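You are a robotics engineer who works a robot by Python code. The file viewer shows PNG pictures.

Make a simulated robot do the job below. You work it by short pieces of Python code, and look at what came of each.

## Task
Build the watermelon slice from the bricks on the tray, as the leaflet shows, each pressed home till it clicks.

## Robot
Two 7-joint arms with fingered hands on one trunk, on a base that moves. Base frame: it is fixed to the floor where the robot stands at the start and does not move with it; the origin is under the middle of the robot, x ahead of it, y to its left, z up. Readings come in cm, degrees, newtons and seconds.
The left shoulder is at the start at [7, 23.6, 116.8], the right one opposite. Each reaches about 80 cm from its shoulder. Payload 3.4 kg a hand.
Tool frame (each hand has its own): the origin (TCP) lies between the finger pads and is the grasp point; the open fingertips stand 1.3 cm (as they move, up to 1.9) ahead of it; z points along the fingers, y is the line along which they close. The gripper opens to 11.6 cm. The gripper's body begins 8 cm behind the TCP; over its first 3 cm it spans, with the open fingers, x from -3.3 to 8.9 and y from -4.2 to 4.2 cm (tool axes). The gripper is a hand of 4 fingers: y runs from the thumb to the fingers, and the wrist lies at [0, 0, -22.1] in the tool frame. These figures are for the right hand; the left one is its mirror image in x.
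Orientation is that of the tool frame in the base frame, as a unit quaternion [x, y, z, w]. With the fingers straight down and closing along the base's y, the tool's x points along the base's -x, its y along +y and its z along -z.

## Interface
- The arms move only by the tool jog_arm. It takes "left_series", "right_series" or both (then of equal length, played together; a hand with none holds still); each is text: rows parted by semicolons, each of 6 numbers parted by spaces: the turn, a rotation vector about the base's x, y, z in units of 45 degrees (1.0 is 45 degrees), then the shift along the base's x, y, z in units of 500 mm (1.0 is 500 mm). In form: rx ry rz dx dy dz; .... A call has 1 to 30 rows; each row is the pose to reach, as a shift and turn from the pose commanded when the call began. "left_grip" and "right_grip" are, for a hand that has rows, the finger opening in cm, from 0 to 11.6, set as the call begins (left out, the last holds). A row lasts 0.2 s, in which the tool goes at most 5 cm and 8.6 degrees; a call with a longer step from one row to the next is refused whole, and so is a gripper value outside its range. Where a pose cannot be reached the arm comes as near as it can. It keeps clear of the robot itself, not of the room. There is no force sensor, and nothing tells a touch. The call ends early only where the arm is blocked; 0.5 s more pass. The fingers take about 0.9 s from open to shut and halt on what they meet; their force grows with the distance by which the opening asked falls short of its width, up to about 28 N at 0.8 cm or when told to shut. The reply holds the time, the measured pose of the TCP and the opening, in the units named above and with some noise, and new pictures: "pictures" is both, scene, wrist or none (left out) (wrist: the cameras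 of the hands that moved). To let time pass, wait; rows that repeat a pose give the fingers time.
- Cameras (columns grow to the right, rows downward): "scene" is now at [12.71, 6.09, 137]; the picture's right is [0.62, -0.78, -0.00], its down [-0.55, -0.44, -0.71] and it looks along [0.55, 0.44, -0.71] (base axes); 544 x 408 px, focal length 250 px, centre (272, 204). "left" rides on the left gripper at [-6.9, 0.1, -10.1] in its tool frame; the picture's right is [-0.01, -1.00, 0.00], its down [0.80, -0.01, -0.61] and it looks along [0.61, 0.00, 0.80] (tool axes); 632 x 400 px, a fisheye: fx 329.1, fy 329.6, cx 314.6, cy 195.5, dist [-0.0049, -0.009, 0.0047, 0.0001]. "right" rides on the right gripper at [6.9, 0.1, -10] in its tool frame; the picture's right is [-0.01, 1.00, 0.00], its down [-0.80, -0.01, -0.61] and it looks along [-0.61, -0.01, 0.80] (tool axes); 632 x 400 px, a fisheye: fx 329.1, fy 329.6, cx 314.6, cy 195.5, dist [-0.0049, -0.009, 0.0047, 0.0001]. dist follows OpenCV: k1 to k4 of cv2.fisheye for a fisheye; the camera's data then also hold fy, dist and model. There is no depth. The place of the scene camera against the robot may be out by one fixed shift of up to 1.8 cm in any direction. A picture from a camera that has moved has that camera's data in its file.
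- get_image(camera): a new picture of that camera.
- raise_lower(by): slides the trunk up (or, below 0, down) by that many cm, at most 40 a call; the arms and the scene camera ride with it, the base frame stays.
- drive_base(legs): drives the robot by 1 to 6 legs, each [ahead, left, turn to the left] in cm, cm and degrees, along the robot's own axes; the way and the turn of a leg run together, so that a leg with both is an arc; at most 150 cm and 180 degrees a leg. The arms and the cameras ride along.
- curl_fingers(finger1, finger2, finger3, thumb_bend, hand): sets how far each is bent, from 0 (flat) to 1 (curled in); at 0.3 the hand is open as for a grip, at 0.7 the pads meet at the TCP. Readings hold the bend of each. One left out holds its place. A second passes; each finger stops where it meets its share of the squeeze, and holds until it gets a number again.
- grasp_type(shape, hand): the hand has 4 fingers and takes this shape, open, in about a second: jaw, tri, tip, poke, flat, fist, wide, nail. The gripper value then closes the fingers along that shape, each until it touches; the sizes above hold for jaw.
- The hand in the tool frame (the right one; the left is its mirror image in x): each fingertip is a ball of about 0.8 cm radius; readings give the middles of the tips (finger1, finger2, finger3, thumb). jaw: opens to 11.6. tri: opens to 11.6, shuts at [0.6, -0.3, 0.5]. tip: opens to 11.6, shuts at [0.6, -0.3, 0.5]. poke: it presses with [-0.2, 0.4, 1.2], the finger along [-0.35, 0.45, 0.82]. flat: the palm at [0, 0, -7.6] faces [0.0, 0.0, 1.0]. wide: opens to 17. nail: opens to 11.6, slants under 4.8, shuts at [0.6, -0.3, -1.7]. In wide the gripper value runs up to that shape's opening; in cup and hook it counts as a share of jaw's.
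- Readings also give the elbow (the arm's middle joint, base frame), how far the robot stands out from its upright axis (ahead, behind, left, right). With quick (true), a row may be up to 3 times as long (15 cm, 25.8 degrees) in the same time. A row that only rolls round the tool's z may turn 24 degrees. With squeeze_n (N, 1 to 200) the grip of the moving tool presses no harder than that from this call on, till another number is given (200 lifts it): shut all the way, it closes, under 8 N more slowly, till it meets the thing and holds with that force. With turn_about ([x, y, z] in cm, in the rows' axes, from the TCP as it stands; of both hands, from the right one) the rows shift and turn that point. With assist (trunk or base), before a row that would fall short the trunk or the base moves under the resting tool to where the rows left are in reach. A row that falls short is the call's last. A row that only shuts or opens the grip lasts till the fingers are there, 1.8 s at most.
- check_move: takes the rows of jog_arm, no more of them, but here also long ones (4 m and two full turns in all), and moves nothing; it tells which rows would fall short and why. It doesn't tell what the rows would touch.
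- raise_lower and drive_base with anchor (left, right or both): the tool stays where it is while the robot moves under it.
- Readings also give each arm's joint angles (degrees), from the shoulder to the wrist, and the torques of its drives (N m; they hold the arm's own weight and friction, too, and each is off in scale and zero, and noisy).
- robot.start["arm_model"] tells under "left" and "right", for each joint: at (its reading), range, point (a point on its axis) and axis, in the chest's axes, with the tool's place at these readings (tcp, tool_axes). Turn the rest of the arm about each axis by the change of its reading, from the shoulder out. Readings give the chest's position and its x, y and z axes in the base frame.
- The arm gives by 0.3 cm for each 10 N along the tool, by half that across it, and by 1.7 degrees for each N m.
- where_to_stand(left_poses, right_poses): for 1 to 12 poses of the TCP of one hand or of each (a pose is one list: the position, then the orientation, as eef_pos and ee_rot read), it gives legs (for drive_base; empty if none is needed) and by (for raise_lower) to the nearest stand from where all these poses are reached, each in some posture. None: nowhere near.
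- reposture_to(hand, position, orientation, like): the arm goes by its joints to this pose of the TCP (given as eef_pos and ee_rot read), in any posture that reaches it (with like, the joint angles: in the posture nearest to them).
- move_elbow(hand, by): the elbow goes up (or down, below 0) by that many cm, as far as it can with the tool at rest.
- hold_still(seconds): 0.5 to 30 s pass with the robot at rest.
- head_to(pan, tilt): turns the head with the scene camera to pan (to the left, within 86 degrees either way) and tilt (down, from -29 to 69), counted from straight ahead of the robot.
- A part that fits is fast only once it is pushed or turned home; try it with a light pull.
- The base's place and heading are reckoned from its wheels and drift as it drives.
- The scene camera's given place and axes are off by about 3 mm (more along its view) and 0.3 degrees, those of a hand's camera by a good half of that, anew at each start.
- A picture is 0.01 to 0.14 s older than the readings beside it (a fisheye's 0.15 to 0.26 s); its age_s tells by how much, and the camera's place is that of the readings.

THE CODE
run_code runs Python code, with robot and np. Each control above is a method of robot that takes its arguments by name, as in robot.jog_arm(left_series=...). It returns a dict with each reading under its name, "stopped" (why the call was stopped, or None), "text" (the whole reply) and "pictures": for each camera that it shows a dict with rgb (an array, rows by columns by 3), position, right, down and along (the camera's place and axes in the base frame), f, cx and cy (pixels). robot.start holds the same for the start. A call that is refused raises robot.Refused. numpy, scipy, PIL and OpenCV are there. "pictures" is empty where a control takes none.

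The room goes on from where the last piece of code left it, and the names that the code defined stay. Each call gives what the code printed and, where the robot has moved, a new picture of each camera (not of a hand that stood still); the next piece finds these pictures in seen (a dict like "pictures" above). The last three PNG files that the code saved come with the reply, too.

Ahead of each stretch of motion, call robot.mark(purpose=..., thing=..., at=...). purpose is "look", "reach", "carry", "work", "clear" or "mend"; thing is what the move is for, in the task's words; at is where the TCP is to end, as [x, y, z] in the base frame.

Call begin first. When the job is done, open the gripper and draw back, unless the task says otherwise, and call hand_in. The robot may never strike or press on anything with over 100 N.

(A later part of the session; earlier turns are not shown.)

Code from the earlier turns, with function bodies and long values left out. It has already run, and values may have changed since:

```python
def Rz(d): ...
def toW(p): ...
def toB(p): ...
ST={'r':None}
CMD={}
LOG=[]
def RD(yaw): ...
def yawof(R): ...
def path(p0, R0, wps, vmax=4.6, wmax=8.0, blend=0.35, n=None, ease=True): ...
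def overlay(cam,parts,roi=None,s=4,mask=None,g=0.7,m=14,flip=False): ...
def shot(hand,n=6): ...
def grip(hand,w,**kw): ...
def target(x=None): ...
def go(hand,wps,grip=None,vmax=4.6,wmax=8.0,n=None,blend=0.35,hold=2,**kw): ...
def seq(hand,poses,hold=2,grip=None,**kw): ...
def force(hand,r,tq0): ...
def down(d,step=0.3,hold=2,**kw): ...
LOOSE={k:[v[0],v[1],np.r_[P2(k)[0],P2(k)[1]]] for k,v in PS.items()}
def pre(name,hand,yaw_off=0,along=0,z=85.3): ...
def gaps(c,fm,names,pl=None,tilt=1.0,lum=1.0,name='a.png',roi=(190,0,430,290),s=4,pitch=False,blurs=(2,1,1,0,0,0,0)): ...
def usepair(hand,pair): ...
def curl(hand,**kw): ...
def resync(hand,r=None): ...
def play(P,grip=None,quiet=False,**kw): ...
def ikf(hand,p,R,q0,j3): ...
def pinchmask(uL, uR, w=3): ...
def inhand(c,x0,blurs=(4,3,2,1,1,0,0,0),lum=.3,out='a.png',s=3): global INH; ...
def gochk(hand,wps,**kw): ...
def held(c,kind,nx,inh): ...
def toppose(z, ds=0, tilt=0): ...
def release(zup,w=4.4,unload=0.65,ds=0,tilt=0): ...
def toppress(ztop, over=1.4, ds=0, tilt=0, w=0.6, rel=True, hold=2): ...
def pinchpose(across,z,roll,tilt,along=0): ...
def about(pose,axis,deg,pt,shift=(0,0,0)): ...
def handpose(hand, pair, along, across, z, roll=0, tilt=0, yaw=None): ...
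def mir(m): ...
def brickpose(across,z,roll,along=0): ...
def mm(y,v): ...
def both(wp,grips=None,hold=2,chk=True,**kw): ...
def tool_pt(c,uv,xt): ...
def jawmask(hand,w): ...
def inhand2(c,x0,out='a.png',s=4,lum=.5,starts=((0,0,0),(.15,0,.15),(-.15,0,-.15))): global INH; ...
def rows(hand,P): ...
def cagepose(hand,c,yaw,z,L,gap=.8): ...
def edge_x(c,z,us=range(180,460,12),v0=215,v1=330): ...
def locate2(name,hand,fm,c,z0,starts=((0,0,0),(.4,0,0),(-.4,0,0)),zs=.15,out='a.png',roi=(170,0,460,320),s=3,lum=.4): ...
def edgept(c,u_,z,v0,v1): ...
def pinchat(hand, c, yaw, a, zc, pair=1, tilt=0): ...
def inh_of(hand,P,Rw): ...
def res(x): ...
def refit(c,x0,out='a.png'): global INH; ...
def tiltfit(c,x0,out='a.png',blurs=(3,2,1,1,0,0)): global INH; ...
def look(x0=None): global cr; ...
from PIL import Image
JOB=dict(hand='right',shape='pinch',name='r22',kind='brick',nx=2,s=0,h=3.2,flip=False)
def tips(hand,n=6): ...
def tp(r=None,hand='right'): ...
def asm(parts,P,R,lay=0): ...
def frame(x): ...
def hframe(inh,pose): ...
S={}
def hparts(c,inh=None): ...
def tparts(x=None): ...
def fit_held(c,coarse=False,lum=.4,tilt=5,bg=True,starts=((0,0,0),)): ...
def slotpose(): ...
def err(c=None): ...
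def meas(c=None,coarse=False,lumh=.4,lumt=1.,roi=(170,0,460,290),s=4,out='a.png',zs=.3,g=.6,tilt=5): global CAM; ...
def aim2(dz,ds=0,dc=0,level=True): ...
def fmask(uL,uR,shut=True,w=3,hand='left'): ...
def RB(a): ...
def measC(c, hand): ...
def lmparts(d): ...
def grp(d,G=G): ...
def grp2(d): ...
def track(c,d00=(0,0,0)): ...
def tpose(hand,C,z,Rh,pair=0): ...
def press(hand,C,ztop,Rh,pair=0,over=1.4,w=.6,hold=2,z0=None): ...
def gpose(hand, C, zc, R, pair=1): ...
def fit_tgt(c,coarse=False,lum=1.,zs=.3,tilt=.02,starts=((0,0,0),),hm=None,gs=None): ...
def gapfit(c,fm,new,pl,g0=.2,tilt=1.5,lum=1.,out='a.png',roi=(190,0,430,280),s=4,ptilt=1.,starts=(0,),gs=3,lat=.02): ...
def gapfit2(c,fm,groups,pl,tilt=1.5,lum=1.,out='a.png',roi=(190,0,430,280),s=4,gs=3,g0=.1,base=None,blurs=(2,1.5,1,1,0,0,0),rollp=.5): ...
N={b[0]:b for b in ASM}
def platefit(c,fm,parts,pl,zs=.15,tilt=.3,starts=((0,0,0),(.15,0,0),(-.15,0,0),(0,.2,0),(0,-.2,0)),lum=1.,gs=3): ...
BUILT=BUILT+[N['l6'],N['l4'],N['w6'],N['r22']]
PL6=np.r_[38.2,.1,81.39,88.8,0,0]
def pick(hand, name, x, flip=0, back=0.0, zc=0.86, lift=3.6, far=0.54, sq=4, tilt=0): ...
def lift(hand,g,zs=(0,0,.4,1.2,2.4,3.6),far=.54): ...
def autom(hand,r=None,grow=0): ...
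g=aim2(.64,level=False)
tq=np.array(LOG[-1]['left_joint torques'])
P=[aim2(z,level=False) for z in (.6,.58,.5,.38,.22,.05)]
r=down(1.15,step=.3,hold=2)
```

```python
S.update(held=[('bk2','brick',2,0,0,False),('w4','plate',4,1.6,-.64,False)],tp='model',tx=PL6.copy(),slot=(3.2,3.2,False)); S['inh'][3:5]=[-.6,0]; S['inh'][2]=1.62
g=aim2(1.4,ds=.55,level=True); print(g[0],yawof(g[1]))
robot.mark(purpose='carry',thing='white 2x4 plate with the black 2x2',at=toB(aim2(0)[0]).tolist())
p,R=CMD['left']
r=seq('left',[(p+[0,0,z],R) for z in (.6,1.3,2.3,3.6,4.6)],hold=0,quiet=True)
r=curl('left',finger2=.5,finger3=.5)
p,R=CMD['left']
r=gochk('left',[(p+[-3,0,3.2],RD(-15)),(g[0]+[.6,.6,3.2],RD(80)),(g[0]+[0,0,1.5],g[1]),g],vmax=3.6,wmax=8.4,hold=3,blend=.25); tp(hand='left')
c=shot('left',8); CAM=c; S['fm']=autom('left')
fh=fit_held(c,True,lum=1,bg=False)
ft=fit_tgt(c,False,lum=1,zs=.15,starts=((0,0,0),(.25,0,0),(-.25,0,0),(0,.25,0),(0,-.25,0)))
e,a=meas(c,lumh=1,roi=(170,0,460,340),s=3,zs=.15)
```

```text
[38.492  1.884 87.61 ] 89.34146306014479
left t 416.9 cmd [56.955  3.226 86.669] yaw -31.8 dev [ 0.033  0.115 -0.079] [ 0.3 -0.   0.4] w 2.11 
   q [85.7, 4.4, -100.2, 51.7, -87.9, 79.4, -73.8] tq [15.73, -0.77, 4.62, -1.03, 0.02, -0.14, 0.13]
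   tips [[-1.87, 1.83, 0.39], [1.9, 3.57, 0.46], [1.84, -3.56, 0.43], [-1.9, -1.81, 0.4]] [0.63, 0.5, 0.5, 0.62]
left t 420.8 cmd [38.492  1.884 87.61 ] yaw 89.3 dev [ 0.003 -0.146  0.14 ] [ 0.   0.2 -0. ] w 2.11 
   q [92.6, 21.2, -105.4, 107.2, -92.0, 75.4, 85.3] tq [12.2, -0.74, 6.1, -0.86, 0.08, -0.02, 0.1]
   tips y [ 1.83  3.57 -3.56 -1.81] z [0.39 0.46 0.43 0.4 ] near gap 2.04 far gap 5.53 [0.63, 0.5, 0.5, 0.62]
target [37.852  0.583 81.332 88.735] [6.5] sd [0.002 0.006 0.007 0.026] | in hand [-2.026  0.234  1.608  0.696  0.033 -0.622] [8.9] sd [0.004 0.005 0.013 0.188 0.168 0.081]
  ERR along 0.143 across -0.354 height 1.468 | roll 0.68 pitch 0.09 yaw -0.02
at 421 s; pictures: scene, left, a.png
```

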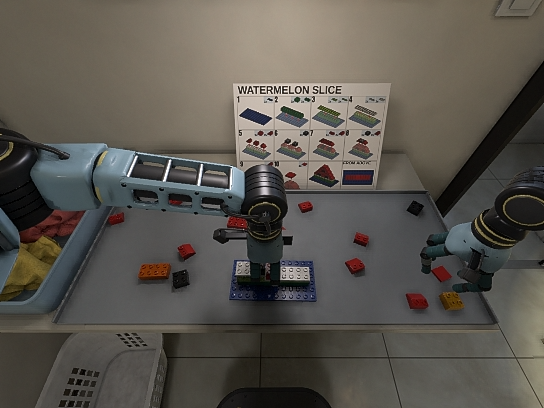

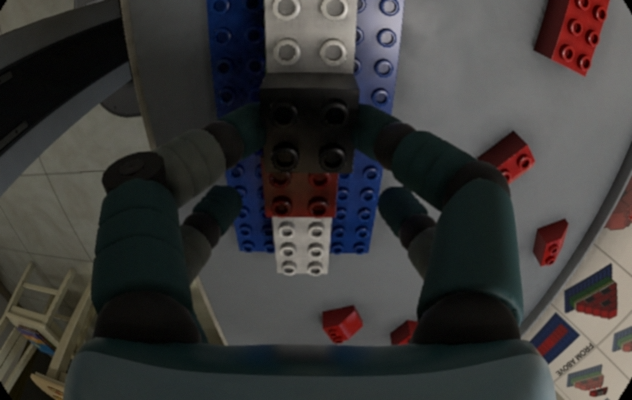

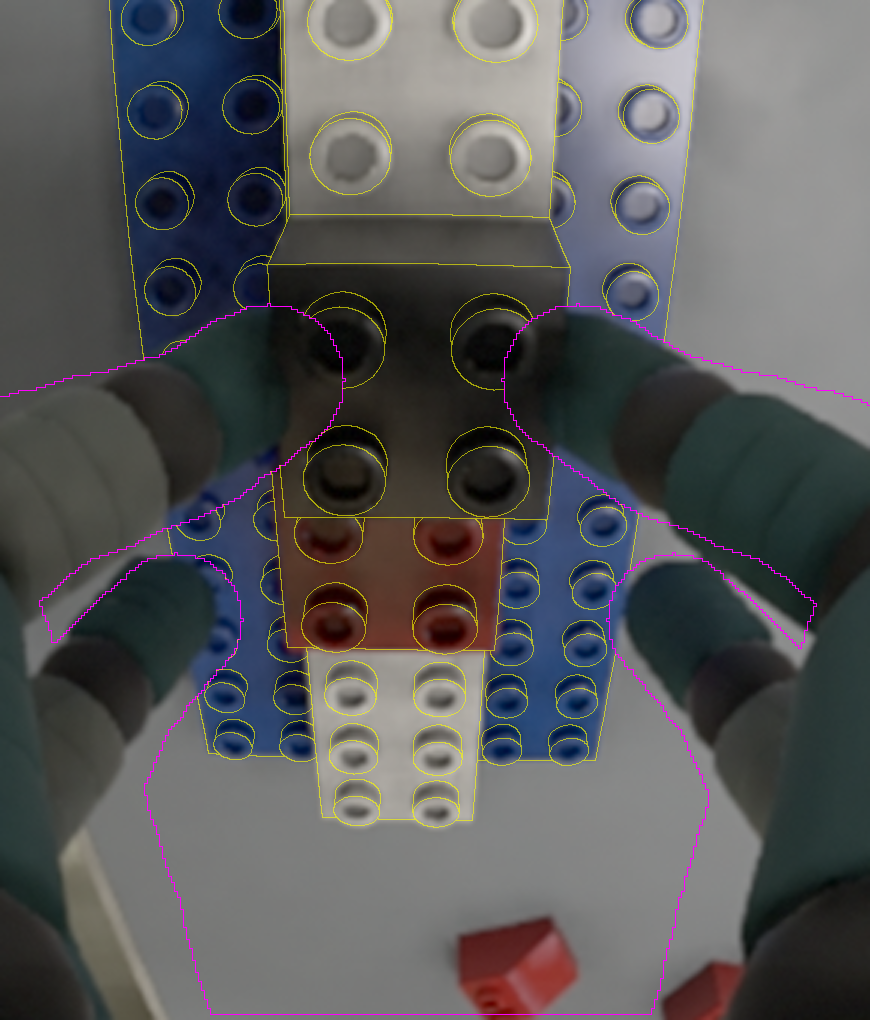

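```python
g=aim2(.64,ds=.06,level=False)
r=go('left',[(aim2(1.1,ds=.12,level=False)[0],g[1]),g],vmax=.5,hold=4); tp(hand='left')
e,a=meas(shot('left',8),lumh=1,roi=(200,0,420,290),s=4,zs=.2)
```

```text
left t 422.3 cmd [38.117  1.809 86.782] yaw 89.4 dev [ 0.06  -0.017 -0.062] [ 0.   0.3 -0.1] w 2.11 
   q [91.9, 20.9, -106.2, 107.9, -93.6, 74.6, 86.6] tq [12.51, -0.23, 6.02, -0.4, 0.02, -0.08, 0.13]
   tips y [ 1.83  3.57 -3.56 -1.81] z [0.39 0.46 0.43 0.4 ] near gap 2.04 far gap 5.53 [0.63, 0.5, 0.5, 0.62]
target [37.881  0.605 81.377 88.717] [6.8] sd [0.002 0.006 0.006 0.024] | in hand [-2.024  0.231  1.621  0.877  0.059 -0.619] [8.6] sd [0.004 0.005 0.013 0.171 0.167 0.083]
  ERR along 0.035 across 0.025 height 0.582 | roll 0.21 pitch 0.02 yaw 0.02
at 422 s; pictures: scene, left, a.png
```

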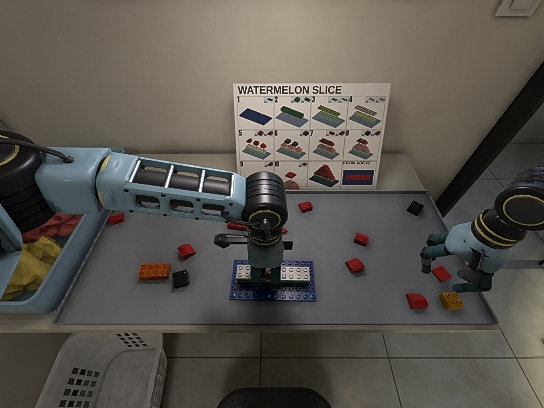

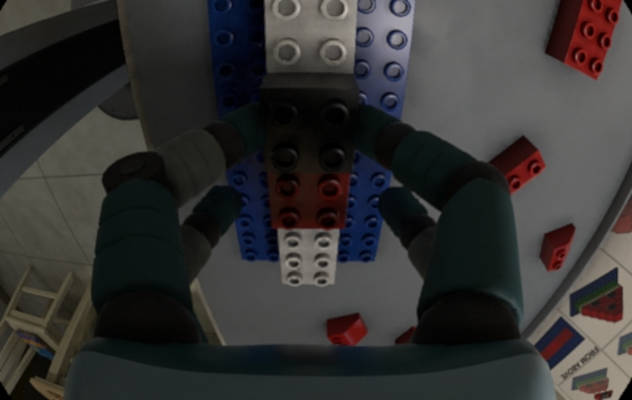

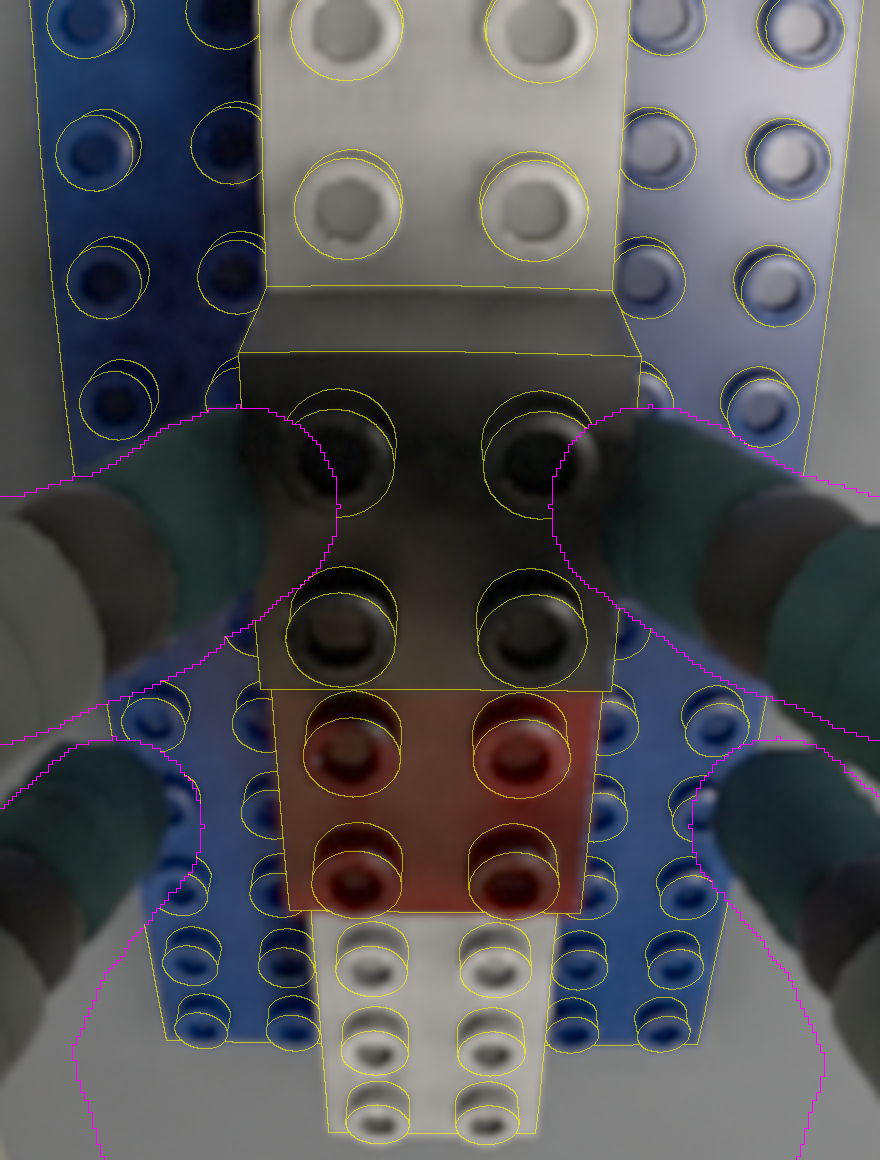

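```python
tq=np.array(LOG[-1]['left_joint torques'])
robot.mark(purpose='work',thing='white 2x4 plate',at=toB(aim2(0)[0]).tolist())
P=[aim2(z,ds=.01,level=False) for z in (.5,.38,.22,0,-.3,-.6)]
r=seq('left',P,hold=2); tp(hand='left'); print(force('left',r,tq))
S['tx'][2]-=.5; S['inh'][2]-=.1
e,a=meas(shot('left',8),lumh=1,roi=(200,0,420,290),s=4,zs=1)
```

```text
left t 424.0 cmd [38.135  1.783 85.6  ] yaw 89.3 dev [ 0.051 -0.171  0.72 ] [ 0.5 -0.1  0.1] w 2.12 
   q [91.5, 20.2, -106.8, 107.2, -94.5, 74.5, 86.9] tq [7.36, -0.6, 0.62, -1.54, -0.28, -0.49, 0.13]
   tips y [ 1.81  3.57 -3.56 -1.81] z [0.25 0.46 0.43 0.4 ] near gap 2.02 far gap 5.53 [0.63, 0.5, 0.5, 0.62]
(array([-2.666,  1.964, 19.543]), np.float64(16.90851450392164))
target [37.905  0.648 80.67  88.743] [6.8] sd [0.002 0.006 0.006 0.023] | in hand [-2.056  0.21   1.464  0.83  -1.121 -0.513] [9.1] sd [0.004 0.005 0.013 0.168 0.181 0.081]
  ERR along -0.005 across 0.005 height 0.268 | roll -0.07 pitch -1.25 yaw 0.09
at 424 s; pictures: scene, left, a.png
```

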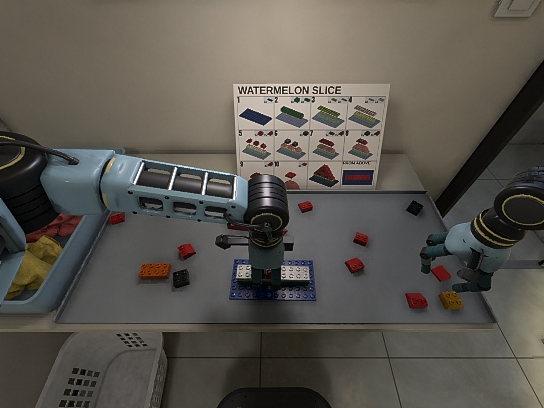

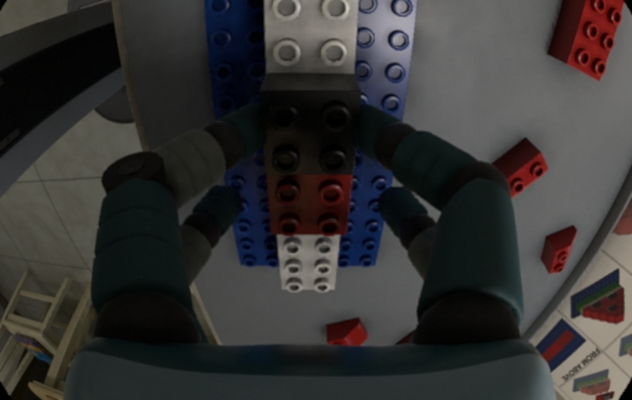

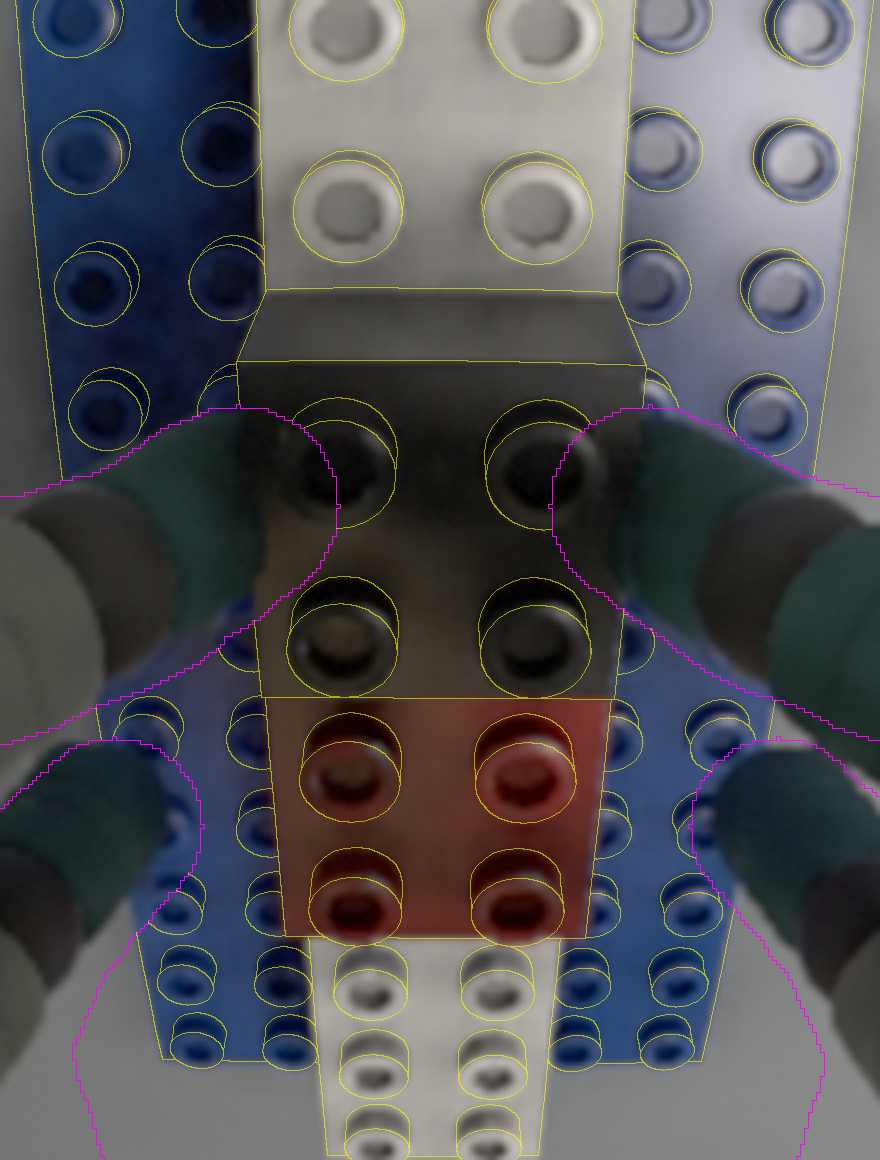

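```python
PLL=np.r_[37.89,.62,81.37,88.73,0,0]; u=Rz(PLL[3])[:,0]; C=PLL[:3]+u*5.0; Rh=RD(PLL[3])
p,R=CMD['left']; g=tpose('left',C,86.72,Rh)
P=[(p+[0,0,.45],R),(p+[0,0,.72],R),(p+[0,0,.8],R),(p+[0,0,1.0],R)]+path(p+[0,0,1.0],R,[g],vmax=1.4)
r=seq('left',P,hold=0,grip=4.1,quiet=True)
r=grip('left',0,squeeze_n=6,quiet=True); tp(hand='left'); tq=np.array(LOG[-1]['left_joint torques'])
r=seq('left',[tpose('left',C,z,Rh) for z in (86.72,86.6,86.3,85.95,85.6,85.25,84.9,84.6)],hold=2,grip=0,squeeze_n=200); tp(hand='left'); print(force('left',r,tq))
c=shot('left',8); CAM=c; fm=autom('left')
N['w4']=('w4','plate',4,4.8,2.56,False); N['bk2']=('bk2','brick',2,3.2,3.2,False)
pl=platefit(c,fm,BUILT+[N['w4'],N['bk2']],np.r_[37.89,.65,79.9,88.73,0,0],zs=.3,tilt=1,starts=((0,0,0),(.2,0,0),(-.2,0,0),(0,.2,0),(0,-.2,0),(0,0,.3)))
x2=gapfit2(c,fm,[[N['w4']],[N['bk2']]],pl,g0=.05,tilt=.2,blurs=(2,1,1,0,0,0),roi=(190,0,430,330),s=3)
```

```text
tips y [ 2.3   2.23 -2.16 -2.18] z [0.51 0.5  0.47 0.45] near gap 2.88 far gap 2.79 [0.59, 0.59, 0.6, 0.6]
left t 429.4 cmd [38.167  5.465 84.6  ] yaw 88.7 dev [-0.061 -0.069  1.84 ] [-0.3 -0.5 -0. ] w 3.01 
   q [93.0, 28.0, -108.5, 111.9, -94.3, 72.8, 83.0] tq [-2.99, -2.0, -8.01, -0.6, -0.04, -1.15, 0.15]
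   tips y [ 2.11  2.14 -2.03 -1.95] z [0.32 0.37 0.4  0.21] near gap 2.46 far gap 2.57 [0.61, 0.62, 0.62, 0.6]
(array([ 0.036,  4.275, 48.505]), np.float64(46.640864356579854))
plate alone [37.759  0.691 79.712 88.342  0.603  0.712] [11.0] [0.01  0.013 0.022 0.082 0.153 0.275]
plate [37.757  0.729 79.541 88.166  1.068  0.928] [12.8]
   w4 gap 0.815 +- 0.059 pitch -2.62 +- 0.61 roll 0.17
   bk2 gap 0.151 +- 0.015 pitch -1.09 +- 0.31 roll -0.05
at 429 s; pictures: scene, left, a.png
```

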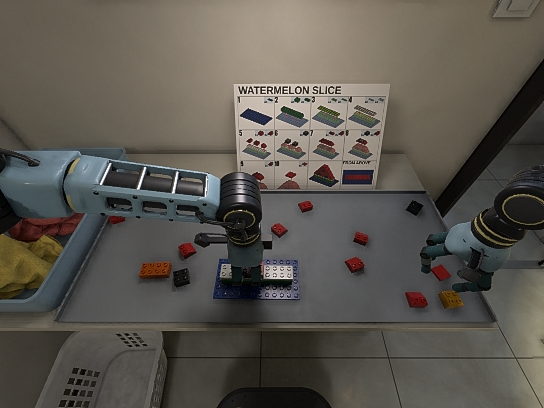

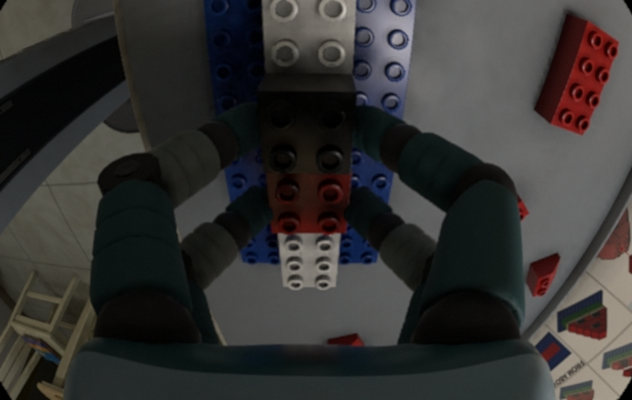

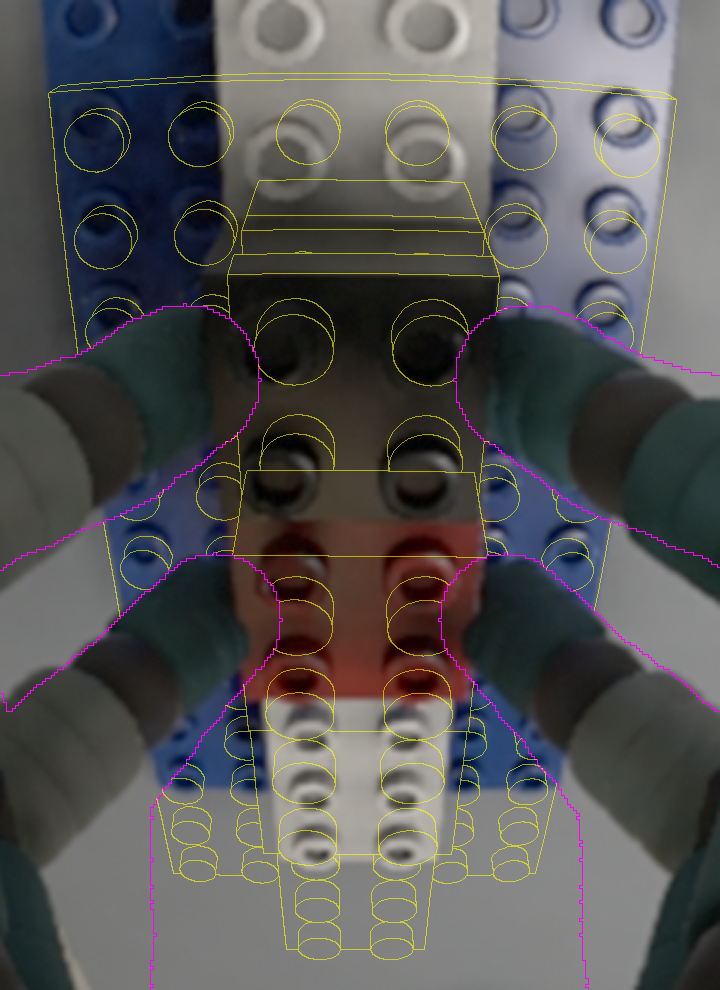

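```python
for r in LOG[-4:]: print(r['time_s'],toW(np.array(r['left_eef_pos'])),r['left_shape'],r['left_gripper_width'],np.array(r['left_fingertips'])[:,1],r['left_bend'])
print(LOG[-3]['text'][-600:])
pl=platefit(c,fm,BUILT+[N['w4'],N['bk2']],np.r_[37.95,4.35,79.6,88.73,0.3,0.5],zs=.3,tilt=1,starts=((0,0,0),(.2,0,0),(-.2,0,0),(0,.2,0),(0,-.2,0),(0,0,.3)))
x2=gapfit2(c,fm,[[N['w4']],[N['bk2']]],pl,g0=.1,tilt=.2,blurs=(2,1,1,0,0,0),roi=(190,0,430,330),s=3)
```

```text
424.0 [38.186  1.612 86.32 ] fingers 2.12 [ 1.81  3.57 -3.56 -1.81] [0.63, 0.5, 0.5, 0.62]
426.2 [38.181  5.541 86.77 ] jaw 3.3 [ 2.2   2.91 -2.97 -2.07] [0.61, 0.56, 0.56, 0.6]
427.3 [38.152  5.55  86.82 ] jaw 2.89 [ 2.3   2.23 -2.16 -2.18] [0.59, 0.59, 0.6, 0.6]
429.4 [38.106  5.396 86.44 ] jaw 3.01 [ 2.11  2.14 -2.03 -1.95] [0.61, 0.62, 0.62, 0.6]
ertips: [[1.89, 2.86, 0.42], [-1.88, 3.06, 0.5], [-1.94, -2.86, 0.58], [1.75, -3.03, 0.4]]
right_joint angles: [36.1, 87.5, -44.9, 127.1, 83.0, -83.9, -11.0]
right_joint torques: [5.3, 4.97, 4.94, 1.31, 0.02, 0.14, 0.04]
right_elbow: [40.85, -12.21, 115.42]
left joints allow a turn about the tool's z of: [250.0, -90.0]
trunk travel left (down, up): [-67.5, 26.5]
robot x, y, heading: [16.11, 33.15, 16.8]
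stands out: [44.5, 26.3, 40.5, 57.6]
chest position: [16.4, 33.26, 116.89]
chest axes: [[0.9572, 0.2893, -0.0024], [-0.2893, 0.9572, 0.0011], [0.0026, -0.0004, 1.0]]
head pan, tilt: [0.0, 49.9]
plate alone [37.873  4.308 79.535 88.534  0.722  0.842] [7.0] [0.005 0.007 0.013 0.053 0.081 0.153]
plate [37.864  4.309 79.52  88.716  0.469  0.506] [7.8]
   w4 gap 0.257 +- 0.022 pitch -1.10 +- 0.24 roll -1.27
   bk2 gap 0.197 +- 0.019 pitch -1.91 +- 0.32 roll -1.71
at 429 s; pictures: a.png
```

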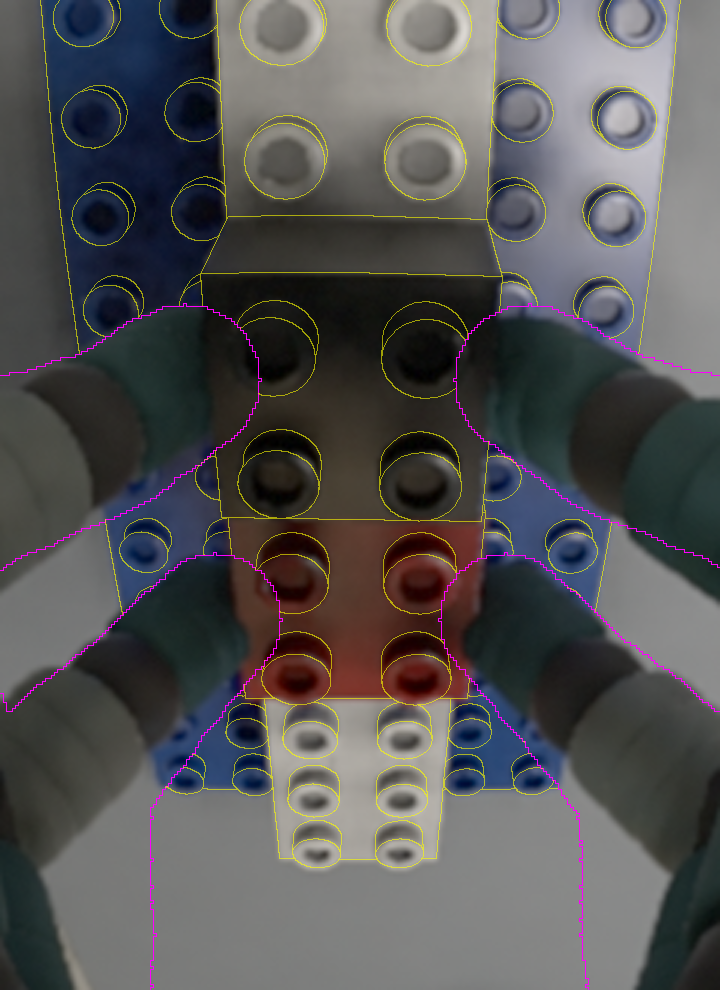

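```python
p,R=CMD['left']; q=p+[0,0,1.72]; d=np.array([0,-3.8,0])
robot.mark(purpose='mend',thing='base plate with the model',at=toB(q+d).tolist())
P=[(p+[0,0,.7],R),(p+[0,0,1.4],R)]+[(q+d*t,R) for t in (.08,.3,.6,.88,1)]
r=seq('left',P,hold=1)
p,R=CMD['left']
r=seq('left',[(p+[0,0,z],R) for z in (.1,.15,.25,.4)],hold=1,grip=4.6); tp(hand='left')
c=shot('left',8); CAM=c; fm=autom('left')
pl=platefit(c,fm,BUILT+[N['w4'],N['bk2']],np.r_[37.9,.55,81.37,88.7,0,0],zs=.15,tilt=.3)
x2=gapfit2(c,fm,[[N['w4']],[N['bk2']]],pl,g0=.2,tilt=.2,blurs=(2,1,1,0,0,0),roi=(190,0,430,330),s=3,rollp=1)
```

```text
left t 431.3 cmd [38.167  1.665 86.32 ] yaw 88.7 dev [0.116 0.272 0.21 ] [0.  0.  0.2] w 3.01 
   q [92.1, 20.8, -106.6, 107.3, -93.0, 74.2, 85.5] tq [10.02, -2.36, 5.53, -0.46, -0.05, -1.18, 0.16]
left t 432.4 cmd [38.167  1.665 86.72 ] yaw 88.7 dev [-0.005  0.079 -0.14 ] [ 0.1 -0.1  0.2] w 4.71 
   q [92.2, 20.6, -106.4, 107.5, -92.9, 74.4, 85.8] tq [12.74, 0.11, 6.06, -0.81, 0.1, -0.02, 0.1]
   tips y [ 3.13  3.11 -3.13 -2.99] z [0.4  0.42 0.4  0.41] near gap 4.52 far gap 4.64 [0.54, 0.54, 0.54, 0.53]
plate alone [38.003  0.726 81.507 88.626  0.259  0.364] [6.9] [0.004 0.007 0.012 0.041 0.066 0.105]
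plate [37.997  0.734 81.54  88.735  0.244  0.098] [6.6]
   w4 gap 0.311 +- 0.018 pitch -0.46 +- 0.23 roll -1.75
   bk2 gap 0.264 +- 0.015 pitch -1.12 +- 0.19 roll -2.45
at 432 s; pictures: scene, left, a.png
```

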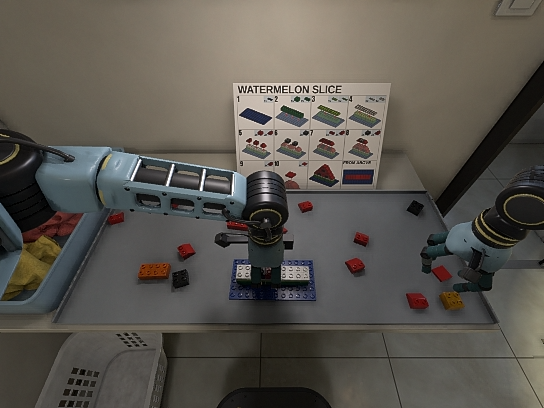

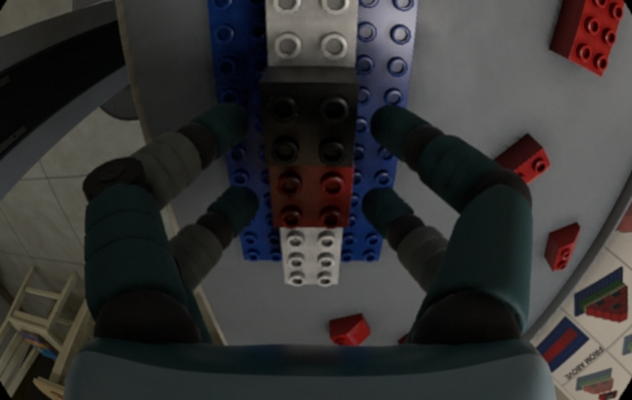

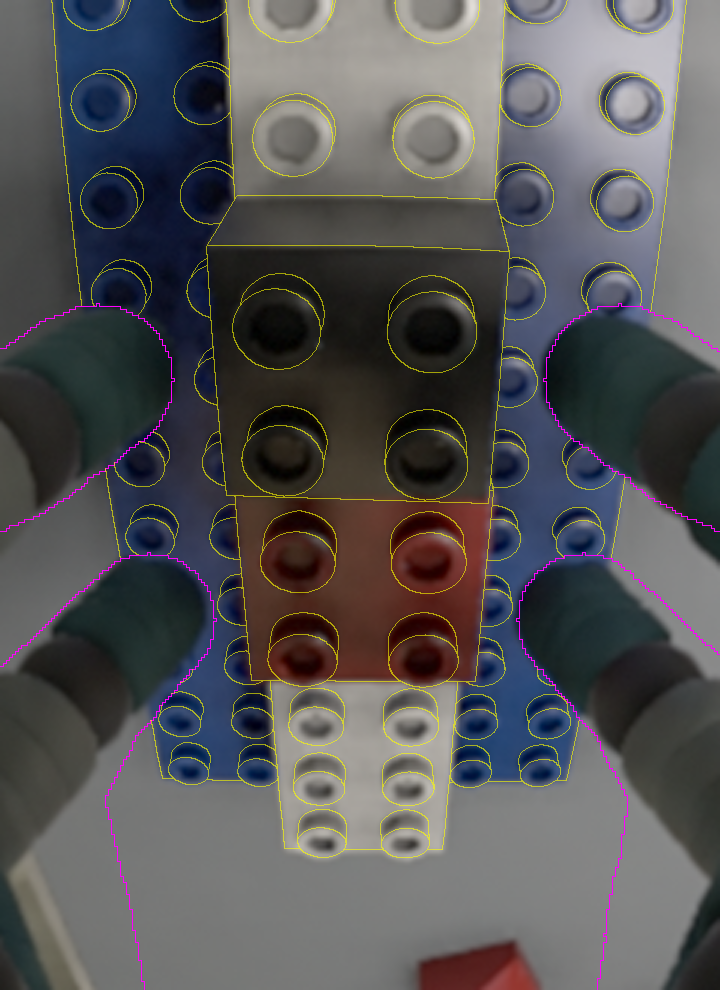

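```python
PLL=np.r_[37.98,.7,81.38,88.7,0,0]; u=Rz(PLL[3])[:,0]; C=PLL[:3]+u*5.0; Rh=RD(PLL[3])
p,R=CMD['left']; g=tpose('left',C,86.72,Rh)
robot.mark(purpose='work',thing='white 2x4 plate',at=toB(g[0]-[0,0,.5]).tolist())
r=go('left',[g],vmax=1.6,hold=0,quiet=True)
r=grip('left',0,squeeze_n=6,quiet=True); tp(hand='left'); tq=np.array(LOG[-1]['left_joint torques'])
r=seq('left',[tpose('left',C,z,Rh) for z in (86.72,86.6,86.3,85.95,85.6,85.25,84.9,84.6)],hold=2,grip=0,squeeze_n=200); tp(hand='left'); print(force('left',r,tq))
c=shot('left',8); CAM=c; fm=autom('left')
pl=platefit(c,fm,BUILT+[N['w4'],N['bk2']],np.r_[37.95,.7,79.8,88.7,0,0],zs=.3,tilt=1,starts=((0,0,0),(.2,0,0),(-.2,0,0),(0,.2,0),(0,-.2,0),(0,0,.3)))
x2=gapfit2(c,fm,[[N['w4']],[N['bk2']]],pl,g0=.05,tilt=.2,blurs=(2,1,1,0,0,0),roi=(190,0,430,330),s=3,rollp=1)
```

```text
tips y [ 1.21  2.33 -2.11 -1.08] z [0.61 0.49 0.55 0.55] near gap 0.69 far gap 2.84 [0.67, 0.6, 0.61, 0.69]
left t 438.0 cmd [38.26   5.545 84.6  ] yaw 88.7 dev [-0.075 -0.026  1.64 ] [ 0.3 -0.2  0.2] w 1.43 
   q [92.2, 27.8, -107.8, 111.3, -94.5, 73.8, 82.8] tq [-1.61, -3.0, -6.74, -0.09, 0.05, -1.43, 0.12]
   tips y [ 1.14  1.96 -2.04 -1.25] z [0.61 0.27 0.45 0.49] near gap 0.79 far gap 2.40 [0.68, 0.62, 0.62, 0.67]
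(array([ 0.948,  4.849, 42.154]), np.float64(40.670570448511505))
plate alone [37.925  0.658 79.674 88.429  0.196  0.329] [6.7] [0.005 0.006 0.01  0.039 0.061 0.113]
plate [37.923  0.655 79.672 88.485  0.069  0.238] [6.4]
   w4 gap 0.454 +- 0.033 pitch 4.81 +- 0.53 roll 0.15
   bk2 gap -0.023 +- 0.018 pitch -0.18 +- 0.38 roll 0.00
at 438 s; pictures: scene, left, a.png
```

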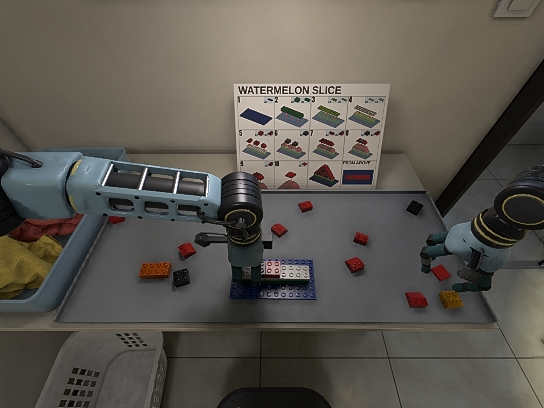

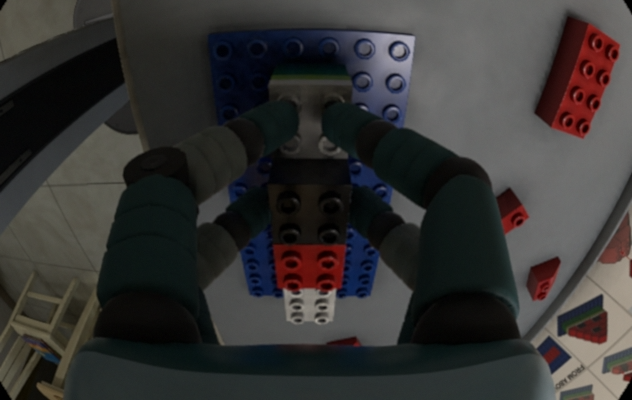

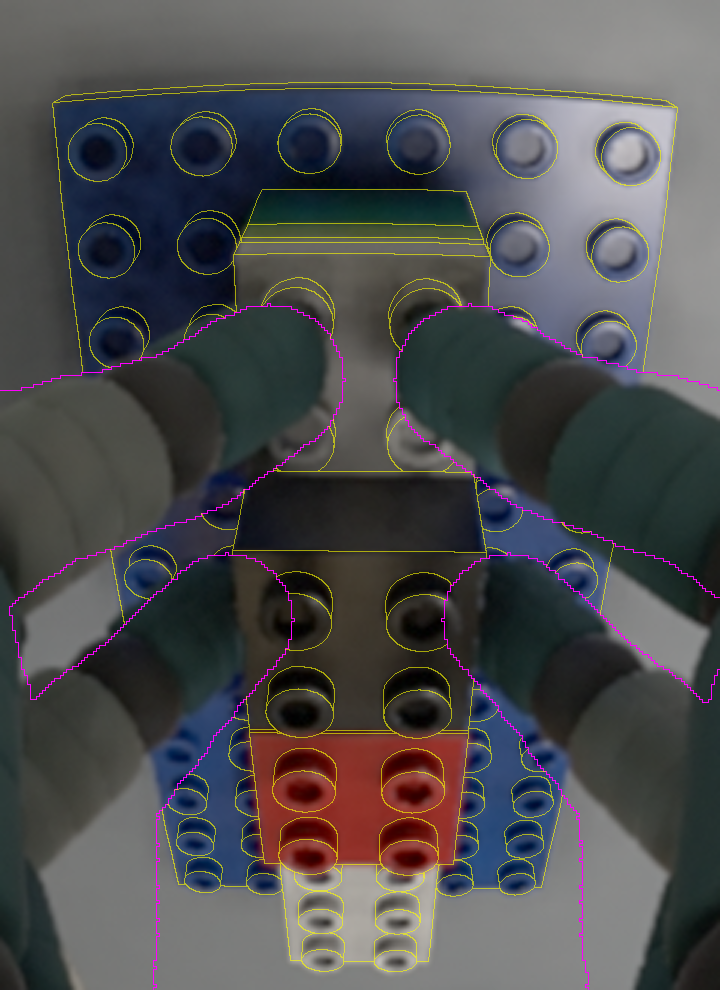

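```python
def letgo(hand,unload,w=4.6,up_=1.0,pre=True):
    p,R=CMD[hand]
    if pre: seq(hand,[(p+[0,0,unload*t],R) for t in (.45,.9)],hold=0,quiet=True)
    r=seq(hand,[(p+[0,0,z],R) for z in ((unload,unload+.05,unload+.15,unload+.15+up_*.4,unload+.15+up_) if pre else (unload*.6,unload,unload+.05,unload+.15,unload+.15+up_*.4,unload+.15+up_))],hold=2,grip=w,quiet=True); tp(hand=hand)
    T=np.array(r[hand+'_fingertips']); assert T[0,1]-T[3,1]-1.6>3.8 and T[1,1]-T[2,1]-1.6>3.8,'not open'
    return r
robot.mark(purpose='clear',thing='white 2x4 plate',at=toB(CMD['left'][0]+[0,0,3]).tolist())
r=letgo('left',1.6,up_=1.6)
c=shot('left',8); CAM=c; fm=autom('left')
pl=platefit(c,fm,BUILT+[N['w4'],N['bk2']],np.r_[37.95,.7,81.38,88.6,0,0],zs=.15,tilt=.3)
x2=gapfit2(c,fm,[[N['w4'],N['bk2']]],pl,g0=.03,tilt=.2,blurs=(1,1,0,0,0),roi=(190,0,430,330),s=3,rollp=1)
```

```text
tips y [ 3.23  3.25 -3.17 -3.04] z [0.5  0.53 0.4  0.52] near gap 4.67 far gap 4.82 [0.54, 0.54, 0.54, 0.54]
plate alone [37.943  0.68  81.568 88.531  0.366  0.212] [5.8] [0.004 0.005 0.009 0.031 0.053 0.084]
plate [37.94   0.684 81.579 88.563  0.271  0.189] [5.8]
   w4 gap 0.059 +- 0.009 pitch 1.04 +- 0.15 roll 0.01
at 440 s; pictures: scene, left, a.png
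```

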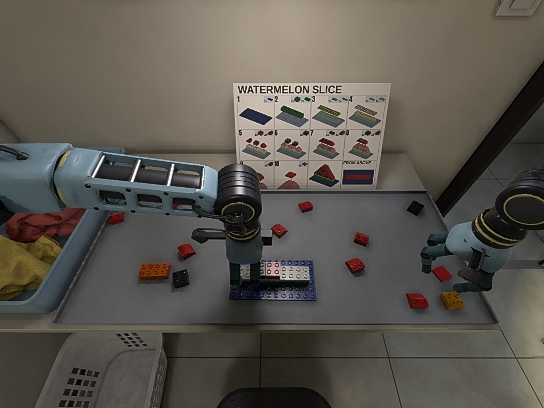

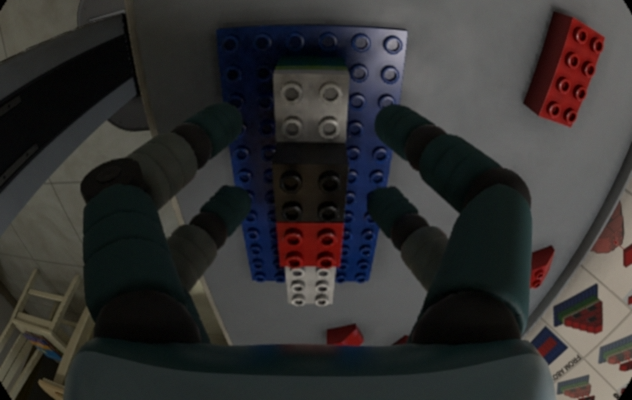

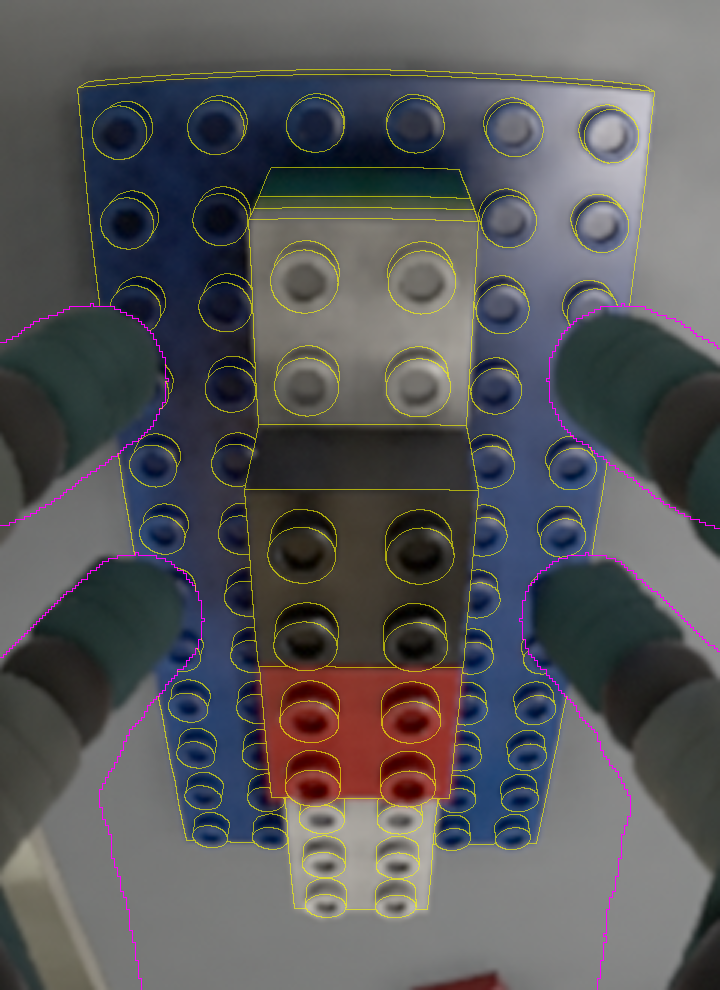

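```python
BUILT=BUILT+[N['w4'],N['bk2']]
PLF={('left',90):np.r_[37.94,.68,81.45,88.56,0,0]}
def hover(hand,name,flip=0,back=0.,z=85.4,x=None):
    x=LOOSE[name][2] if x is None else x; R=RD(x[2]+flip+(0 if hand=='left' else 180)); C=np.r_[x[:2],0]-Rz(x[2])[:,0]*back
    return gpose(hand,C,z-.5,R)
gl=hover('left','s2',0,.25,85.3); gr=hover('right','s8',180,.25,85.6)
robot.mark(purpose='reach',thing='red slope bricks',at=toB(gr[0]-[0,0,3.2]).tolist())
p,R=CMD['left']; pr,Rr=CMD['right']
r=both({'left':[(p+[1,2,2.5],R@Rz(8)),(gl[0]+[-2,-2,3.2],RD(-22)),gl],'right':[(gr[0]+[.3,-.6,2],RD(-8)),gr]},grips={'right':4.6},hold=3,vmax=3.5,wmax=8.4)
c=shot('right',8); CAM=c
x=locate2('s8','right',autom('right'),c,81.05,lum=.3,starts=((0,0,0),(.3,0,0),(-.3,0,0),(0,.3,0),(0,-.3,0)),roi=(150,0,480,290),s=3)
```

```text
left t 444.4 cmd [59.952 30.244 85.3  ] yaw -34.9 dev [0.062 0.074 0.04 ] [0.1 0.2 0.3] w 4.61 
   q [85.5, 34.8, -101.7, 53.8, -84.6, 76.4, -106.0] tq [14.88, -0.45, 4.93, -1.45, 0.13, -0.07, 0.11]
right t 444.4 cmd [ 35.472 -31.084  85.6  ] yaw -2.4 dev [ 0.043  0.118 -0.05 ] [ 0.1 -0.   0. ] w 4.64 
   q [32.5, 81.0, -48.8, 127.8, 74.2, -82.1, -42.8] tq [5.89, 4.78, 5.14, 1.15, 0.02, 0.06, 0.0]
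locate s8 [ 32.793 -30.82   -1.169  81.069] moved [-0.684  0.112  1.191] [1.7]
at 444 s; pictures: scene, right, left, a.png
```

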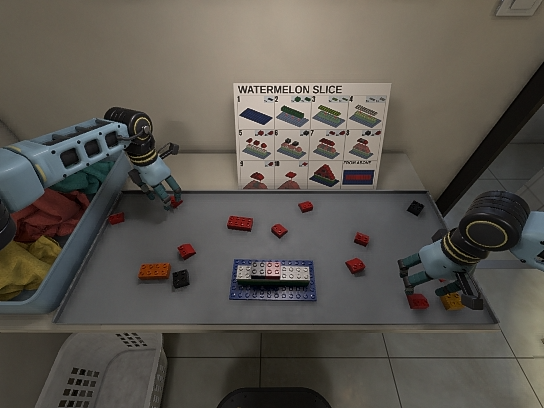

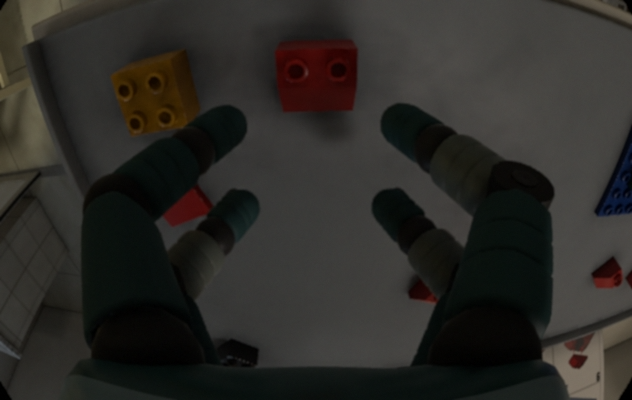

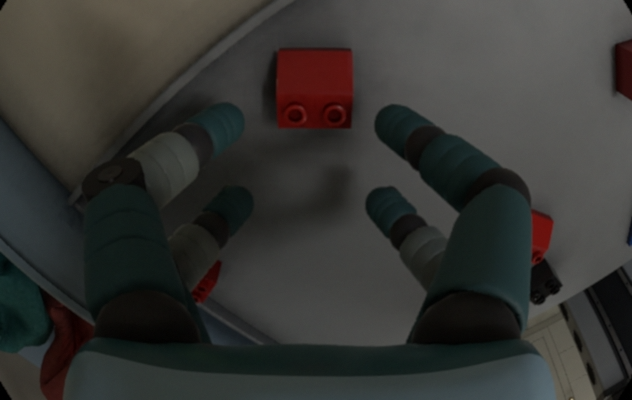

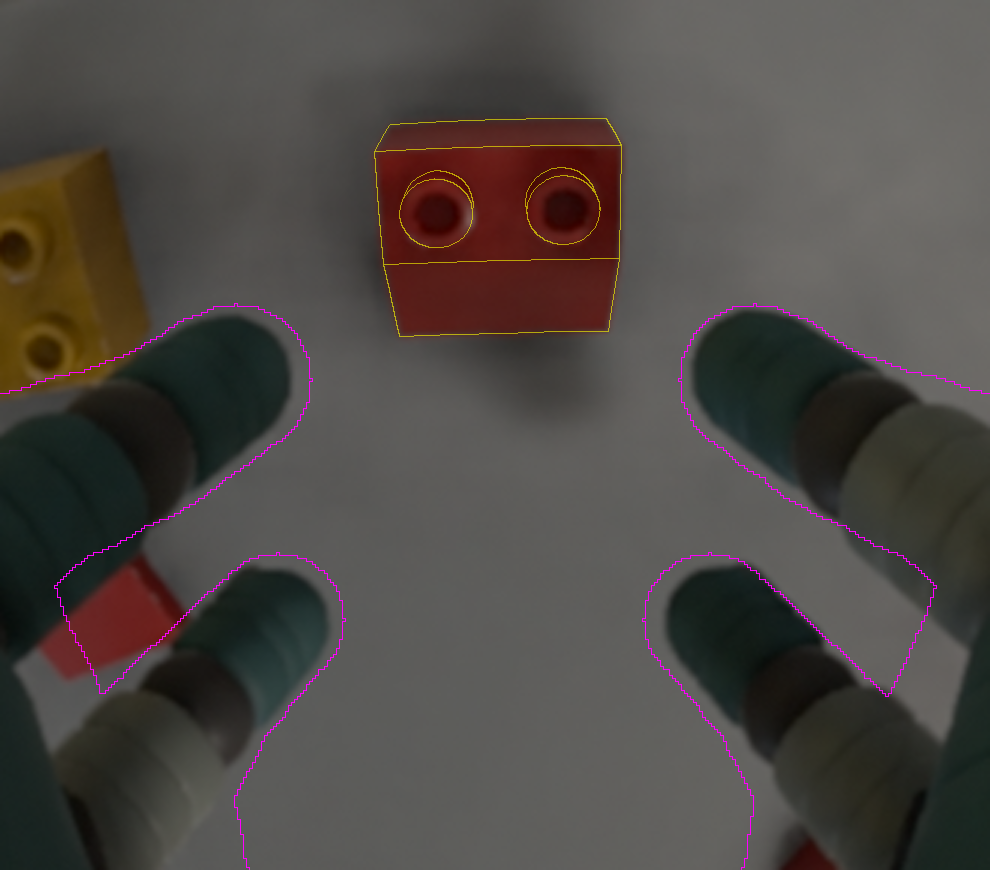

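```python
def lift(hand,g,zs=(0,0,0,.4,1.2,2.4,3.6),far=.51):
    seq(hand,[(g[0]+[0,0,z],g[1]) for z in zs],hold=0,grip=0,squeeze_n=200,quiet=True); tp(hand=hand)
    if far: 
        r=robot.curl_fingers(hand=hand,finger2=far,finger3=far); ST['r']=r; LOG.append({k:v for k,v in r.items() if k!='pictures'}); tp(hand=hand)
g=pick('right','s8',x,flip=180,back=.25,sq=4)
S.update(hand='right',held=[('s8','slope',2,0,0,False)],inh=np.array([1.9,.2,1.3,0,0,0.]),tp='model',tx=np.r_[37.9,.6,81.7,88.6,0,0],slot=(-6.4,3.2,True))
JOB.update(hand='right')
robot.mark(purpose='carry',thing='red slope brick',at=toB(aim2(0)[0]).tolist())
lift('right',g)
c=shot('right',8); CAM=c; S['fm']=autom('right')
f=fit_held(c,True,lum=.4,bg=False); print(S['inh'],f['rms'],f['sd'])
Image.fromarray(overlay(c,hparts(c),roi=(190,0,430,260),s=4,mask=S['fm'],g=.6)).save('a.png')
print(aim2(1.5)[0],yawof(aim2(1.5)[1]))
```

```text
tips y [ 2.51  1.27 -1.37 -2.31] z [0.42 0.54 0.5  0.52] near gap 3.22 far gap 1.04 [0.59, 0.66, 0.66, 0.6]
   tips y [ 2.15  0.53 -0.31 -1.95] z [0.4  0.45 0.46 0.28] near gap 2.50 far gap -0.76 [0.61, 0.72, 0.72, 0.61]
   tips y [ 2.07  2.51 -2.42 -1.88] z [0.47 0.56 0.46 0.39] near gap 2.35 far gap 3.33 [0.61, 0.58, 0.59, 0.61]
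[ 1.983  0.132  1.321 -1.237 -0.775  0.174] [1.8] [0.006 0.006 0.012 0.162 0.084 0.102]
[37.558 -7.777 87.721] -91.56551558397997
at 450 s; pictures: scene, right, a.png
```

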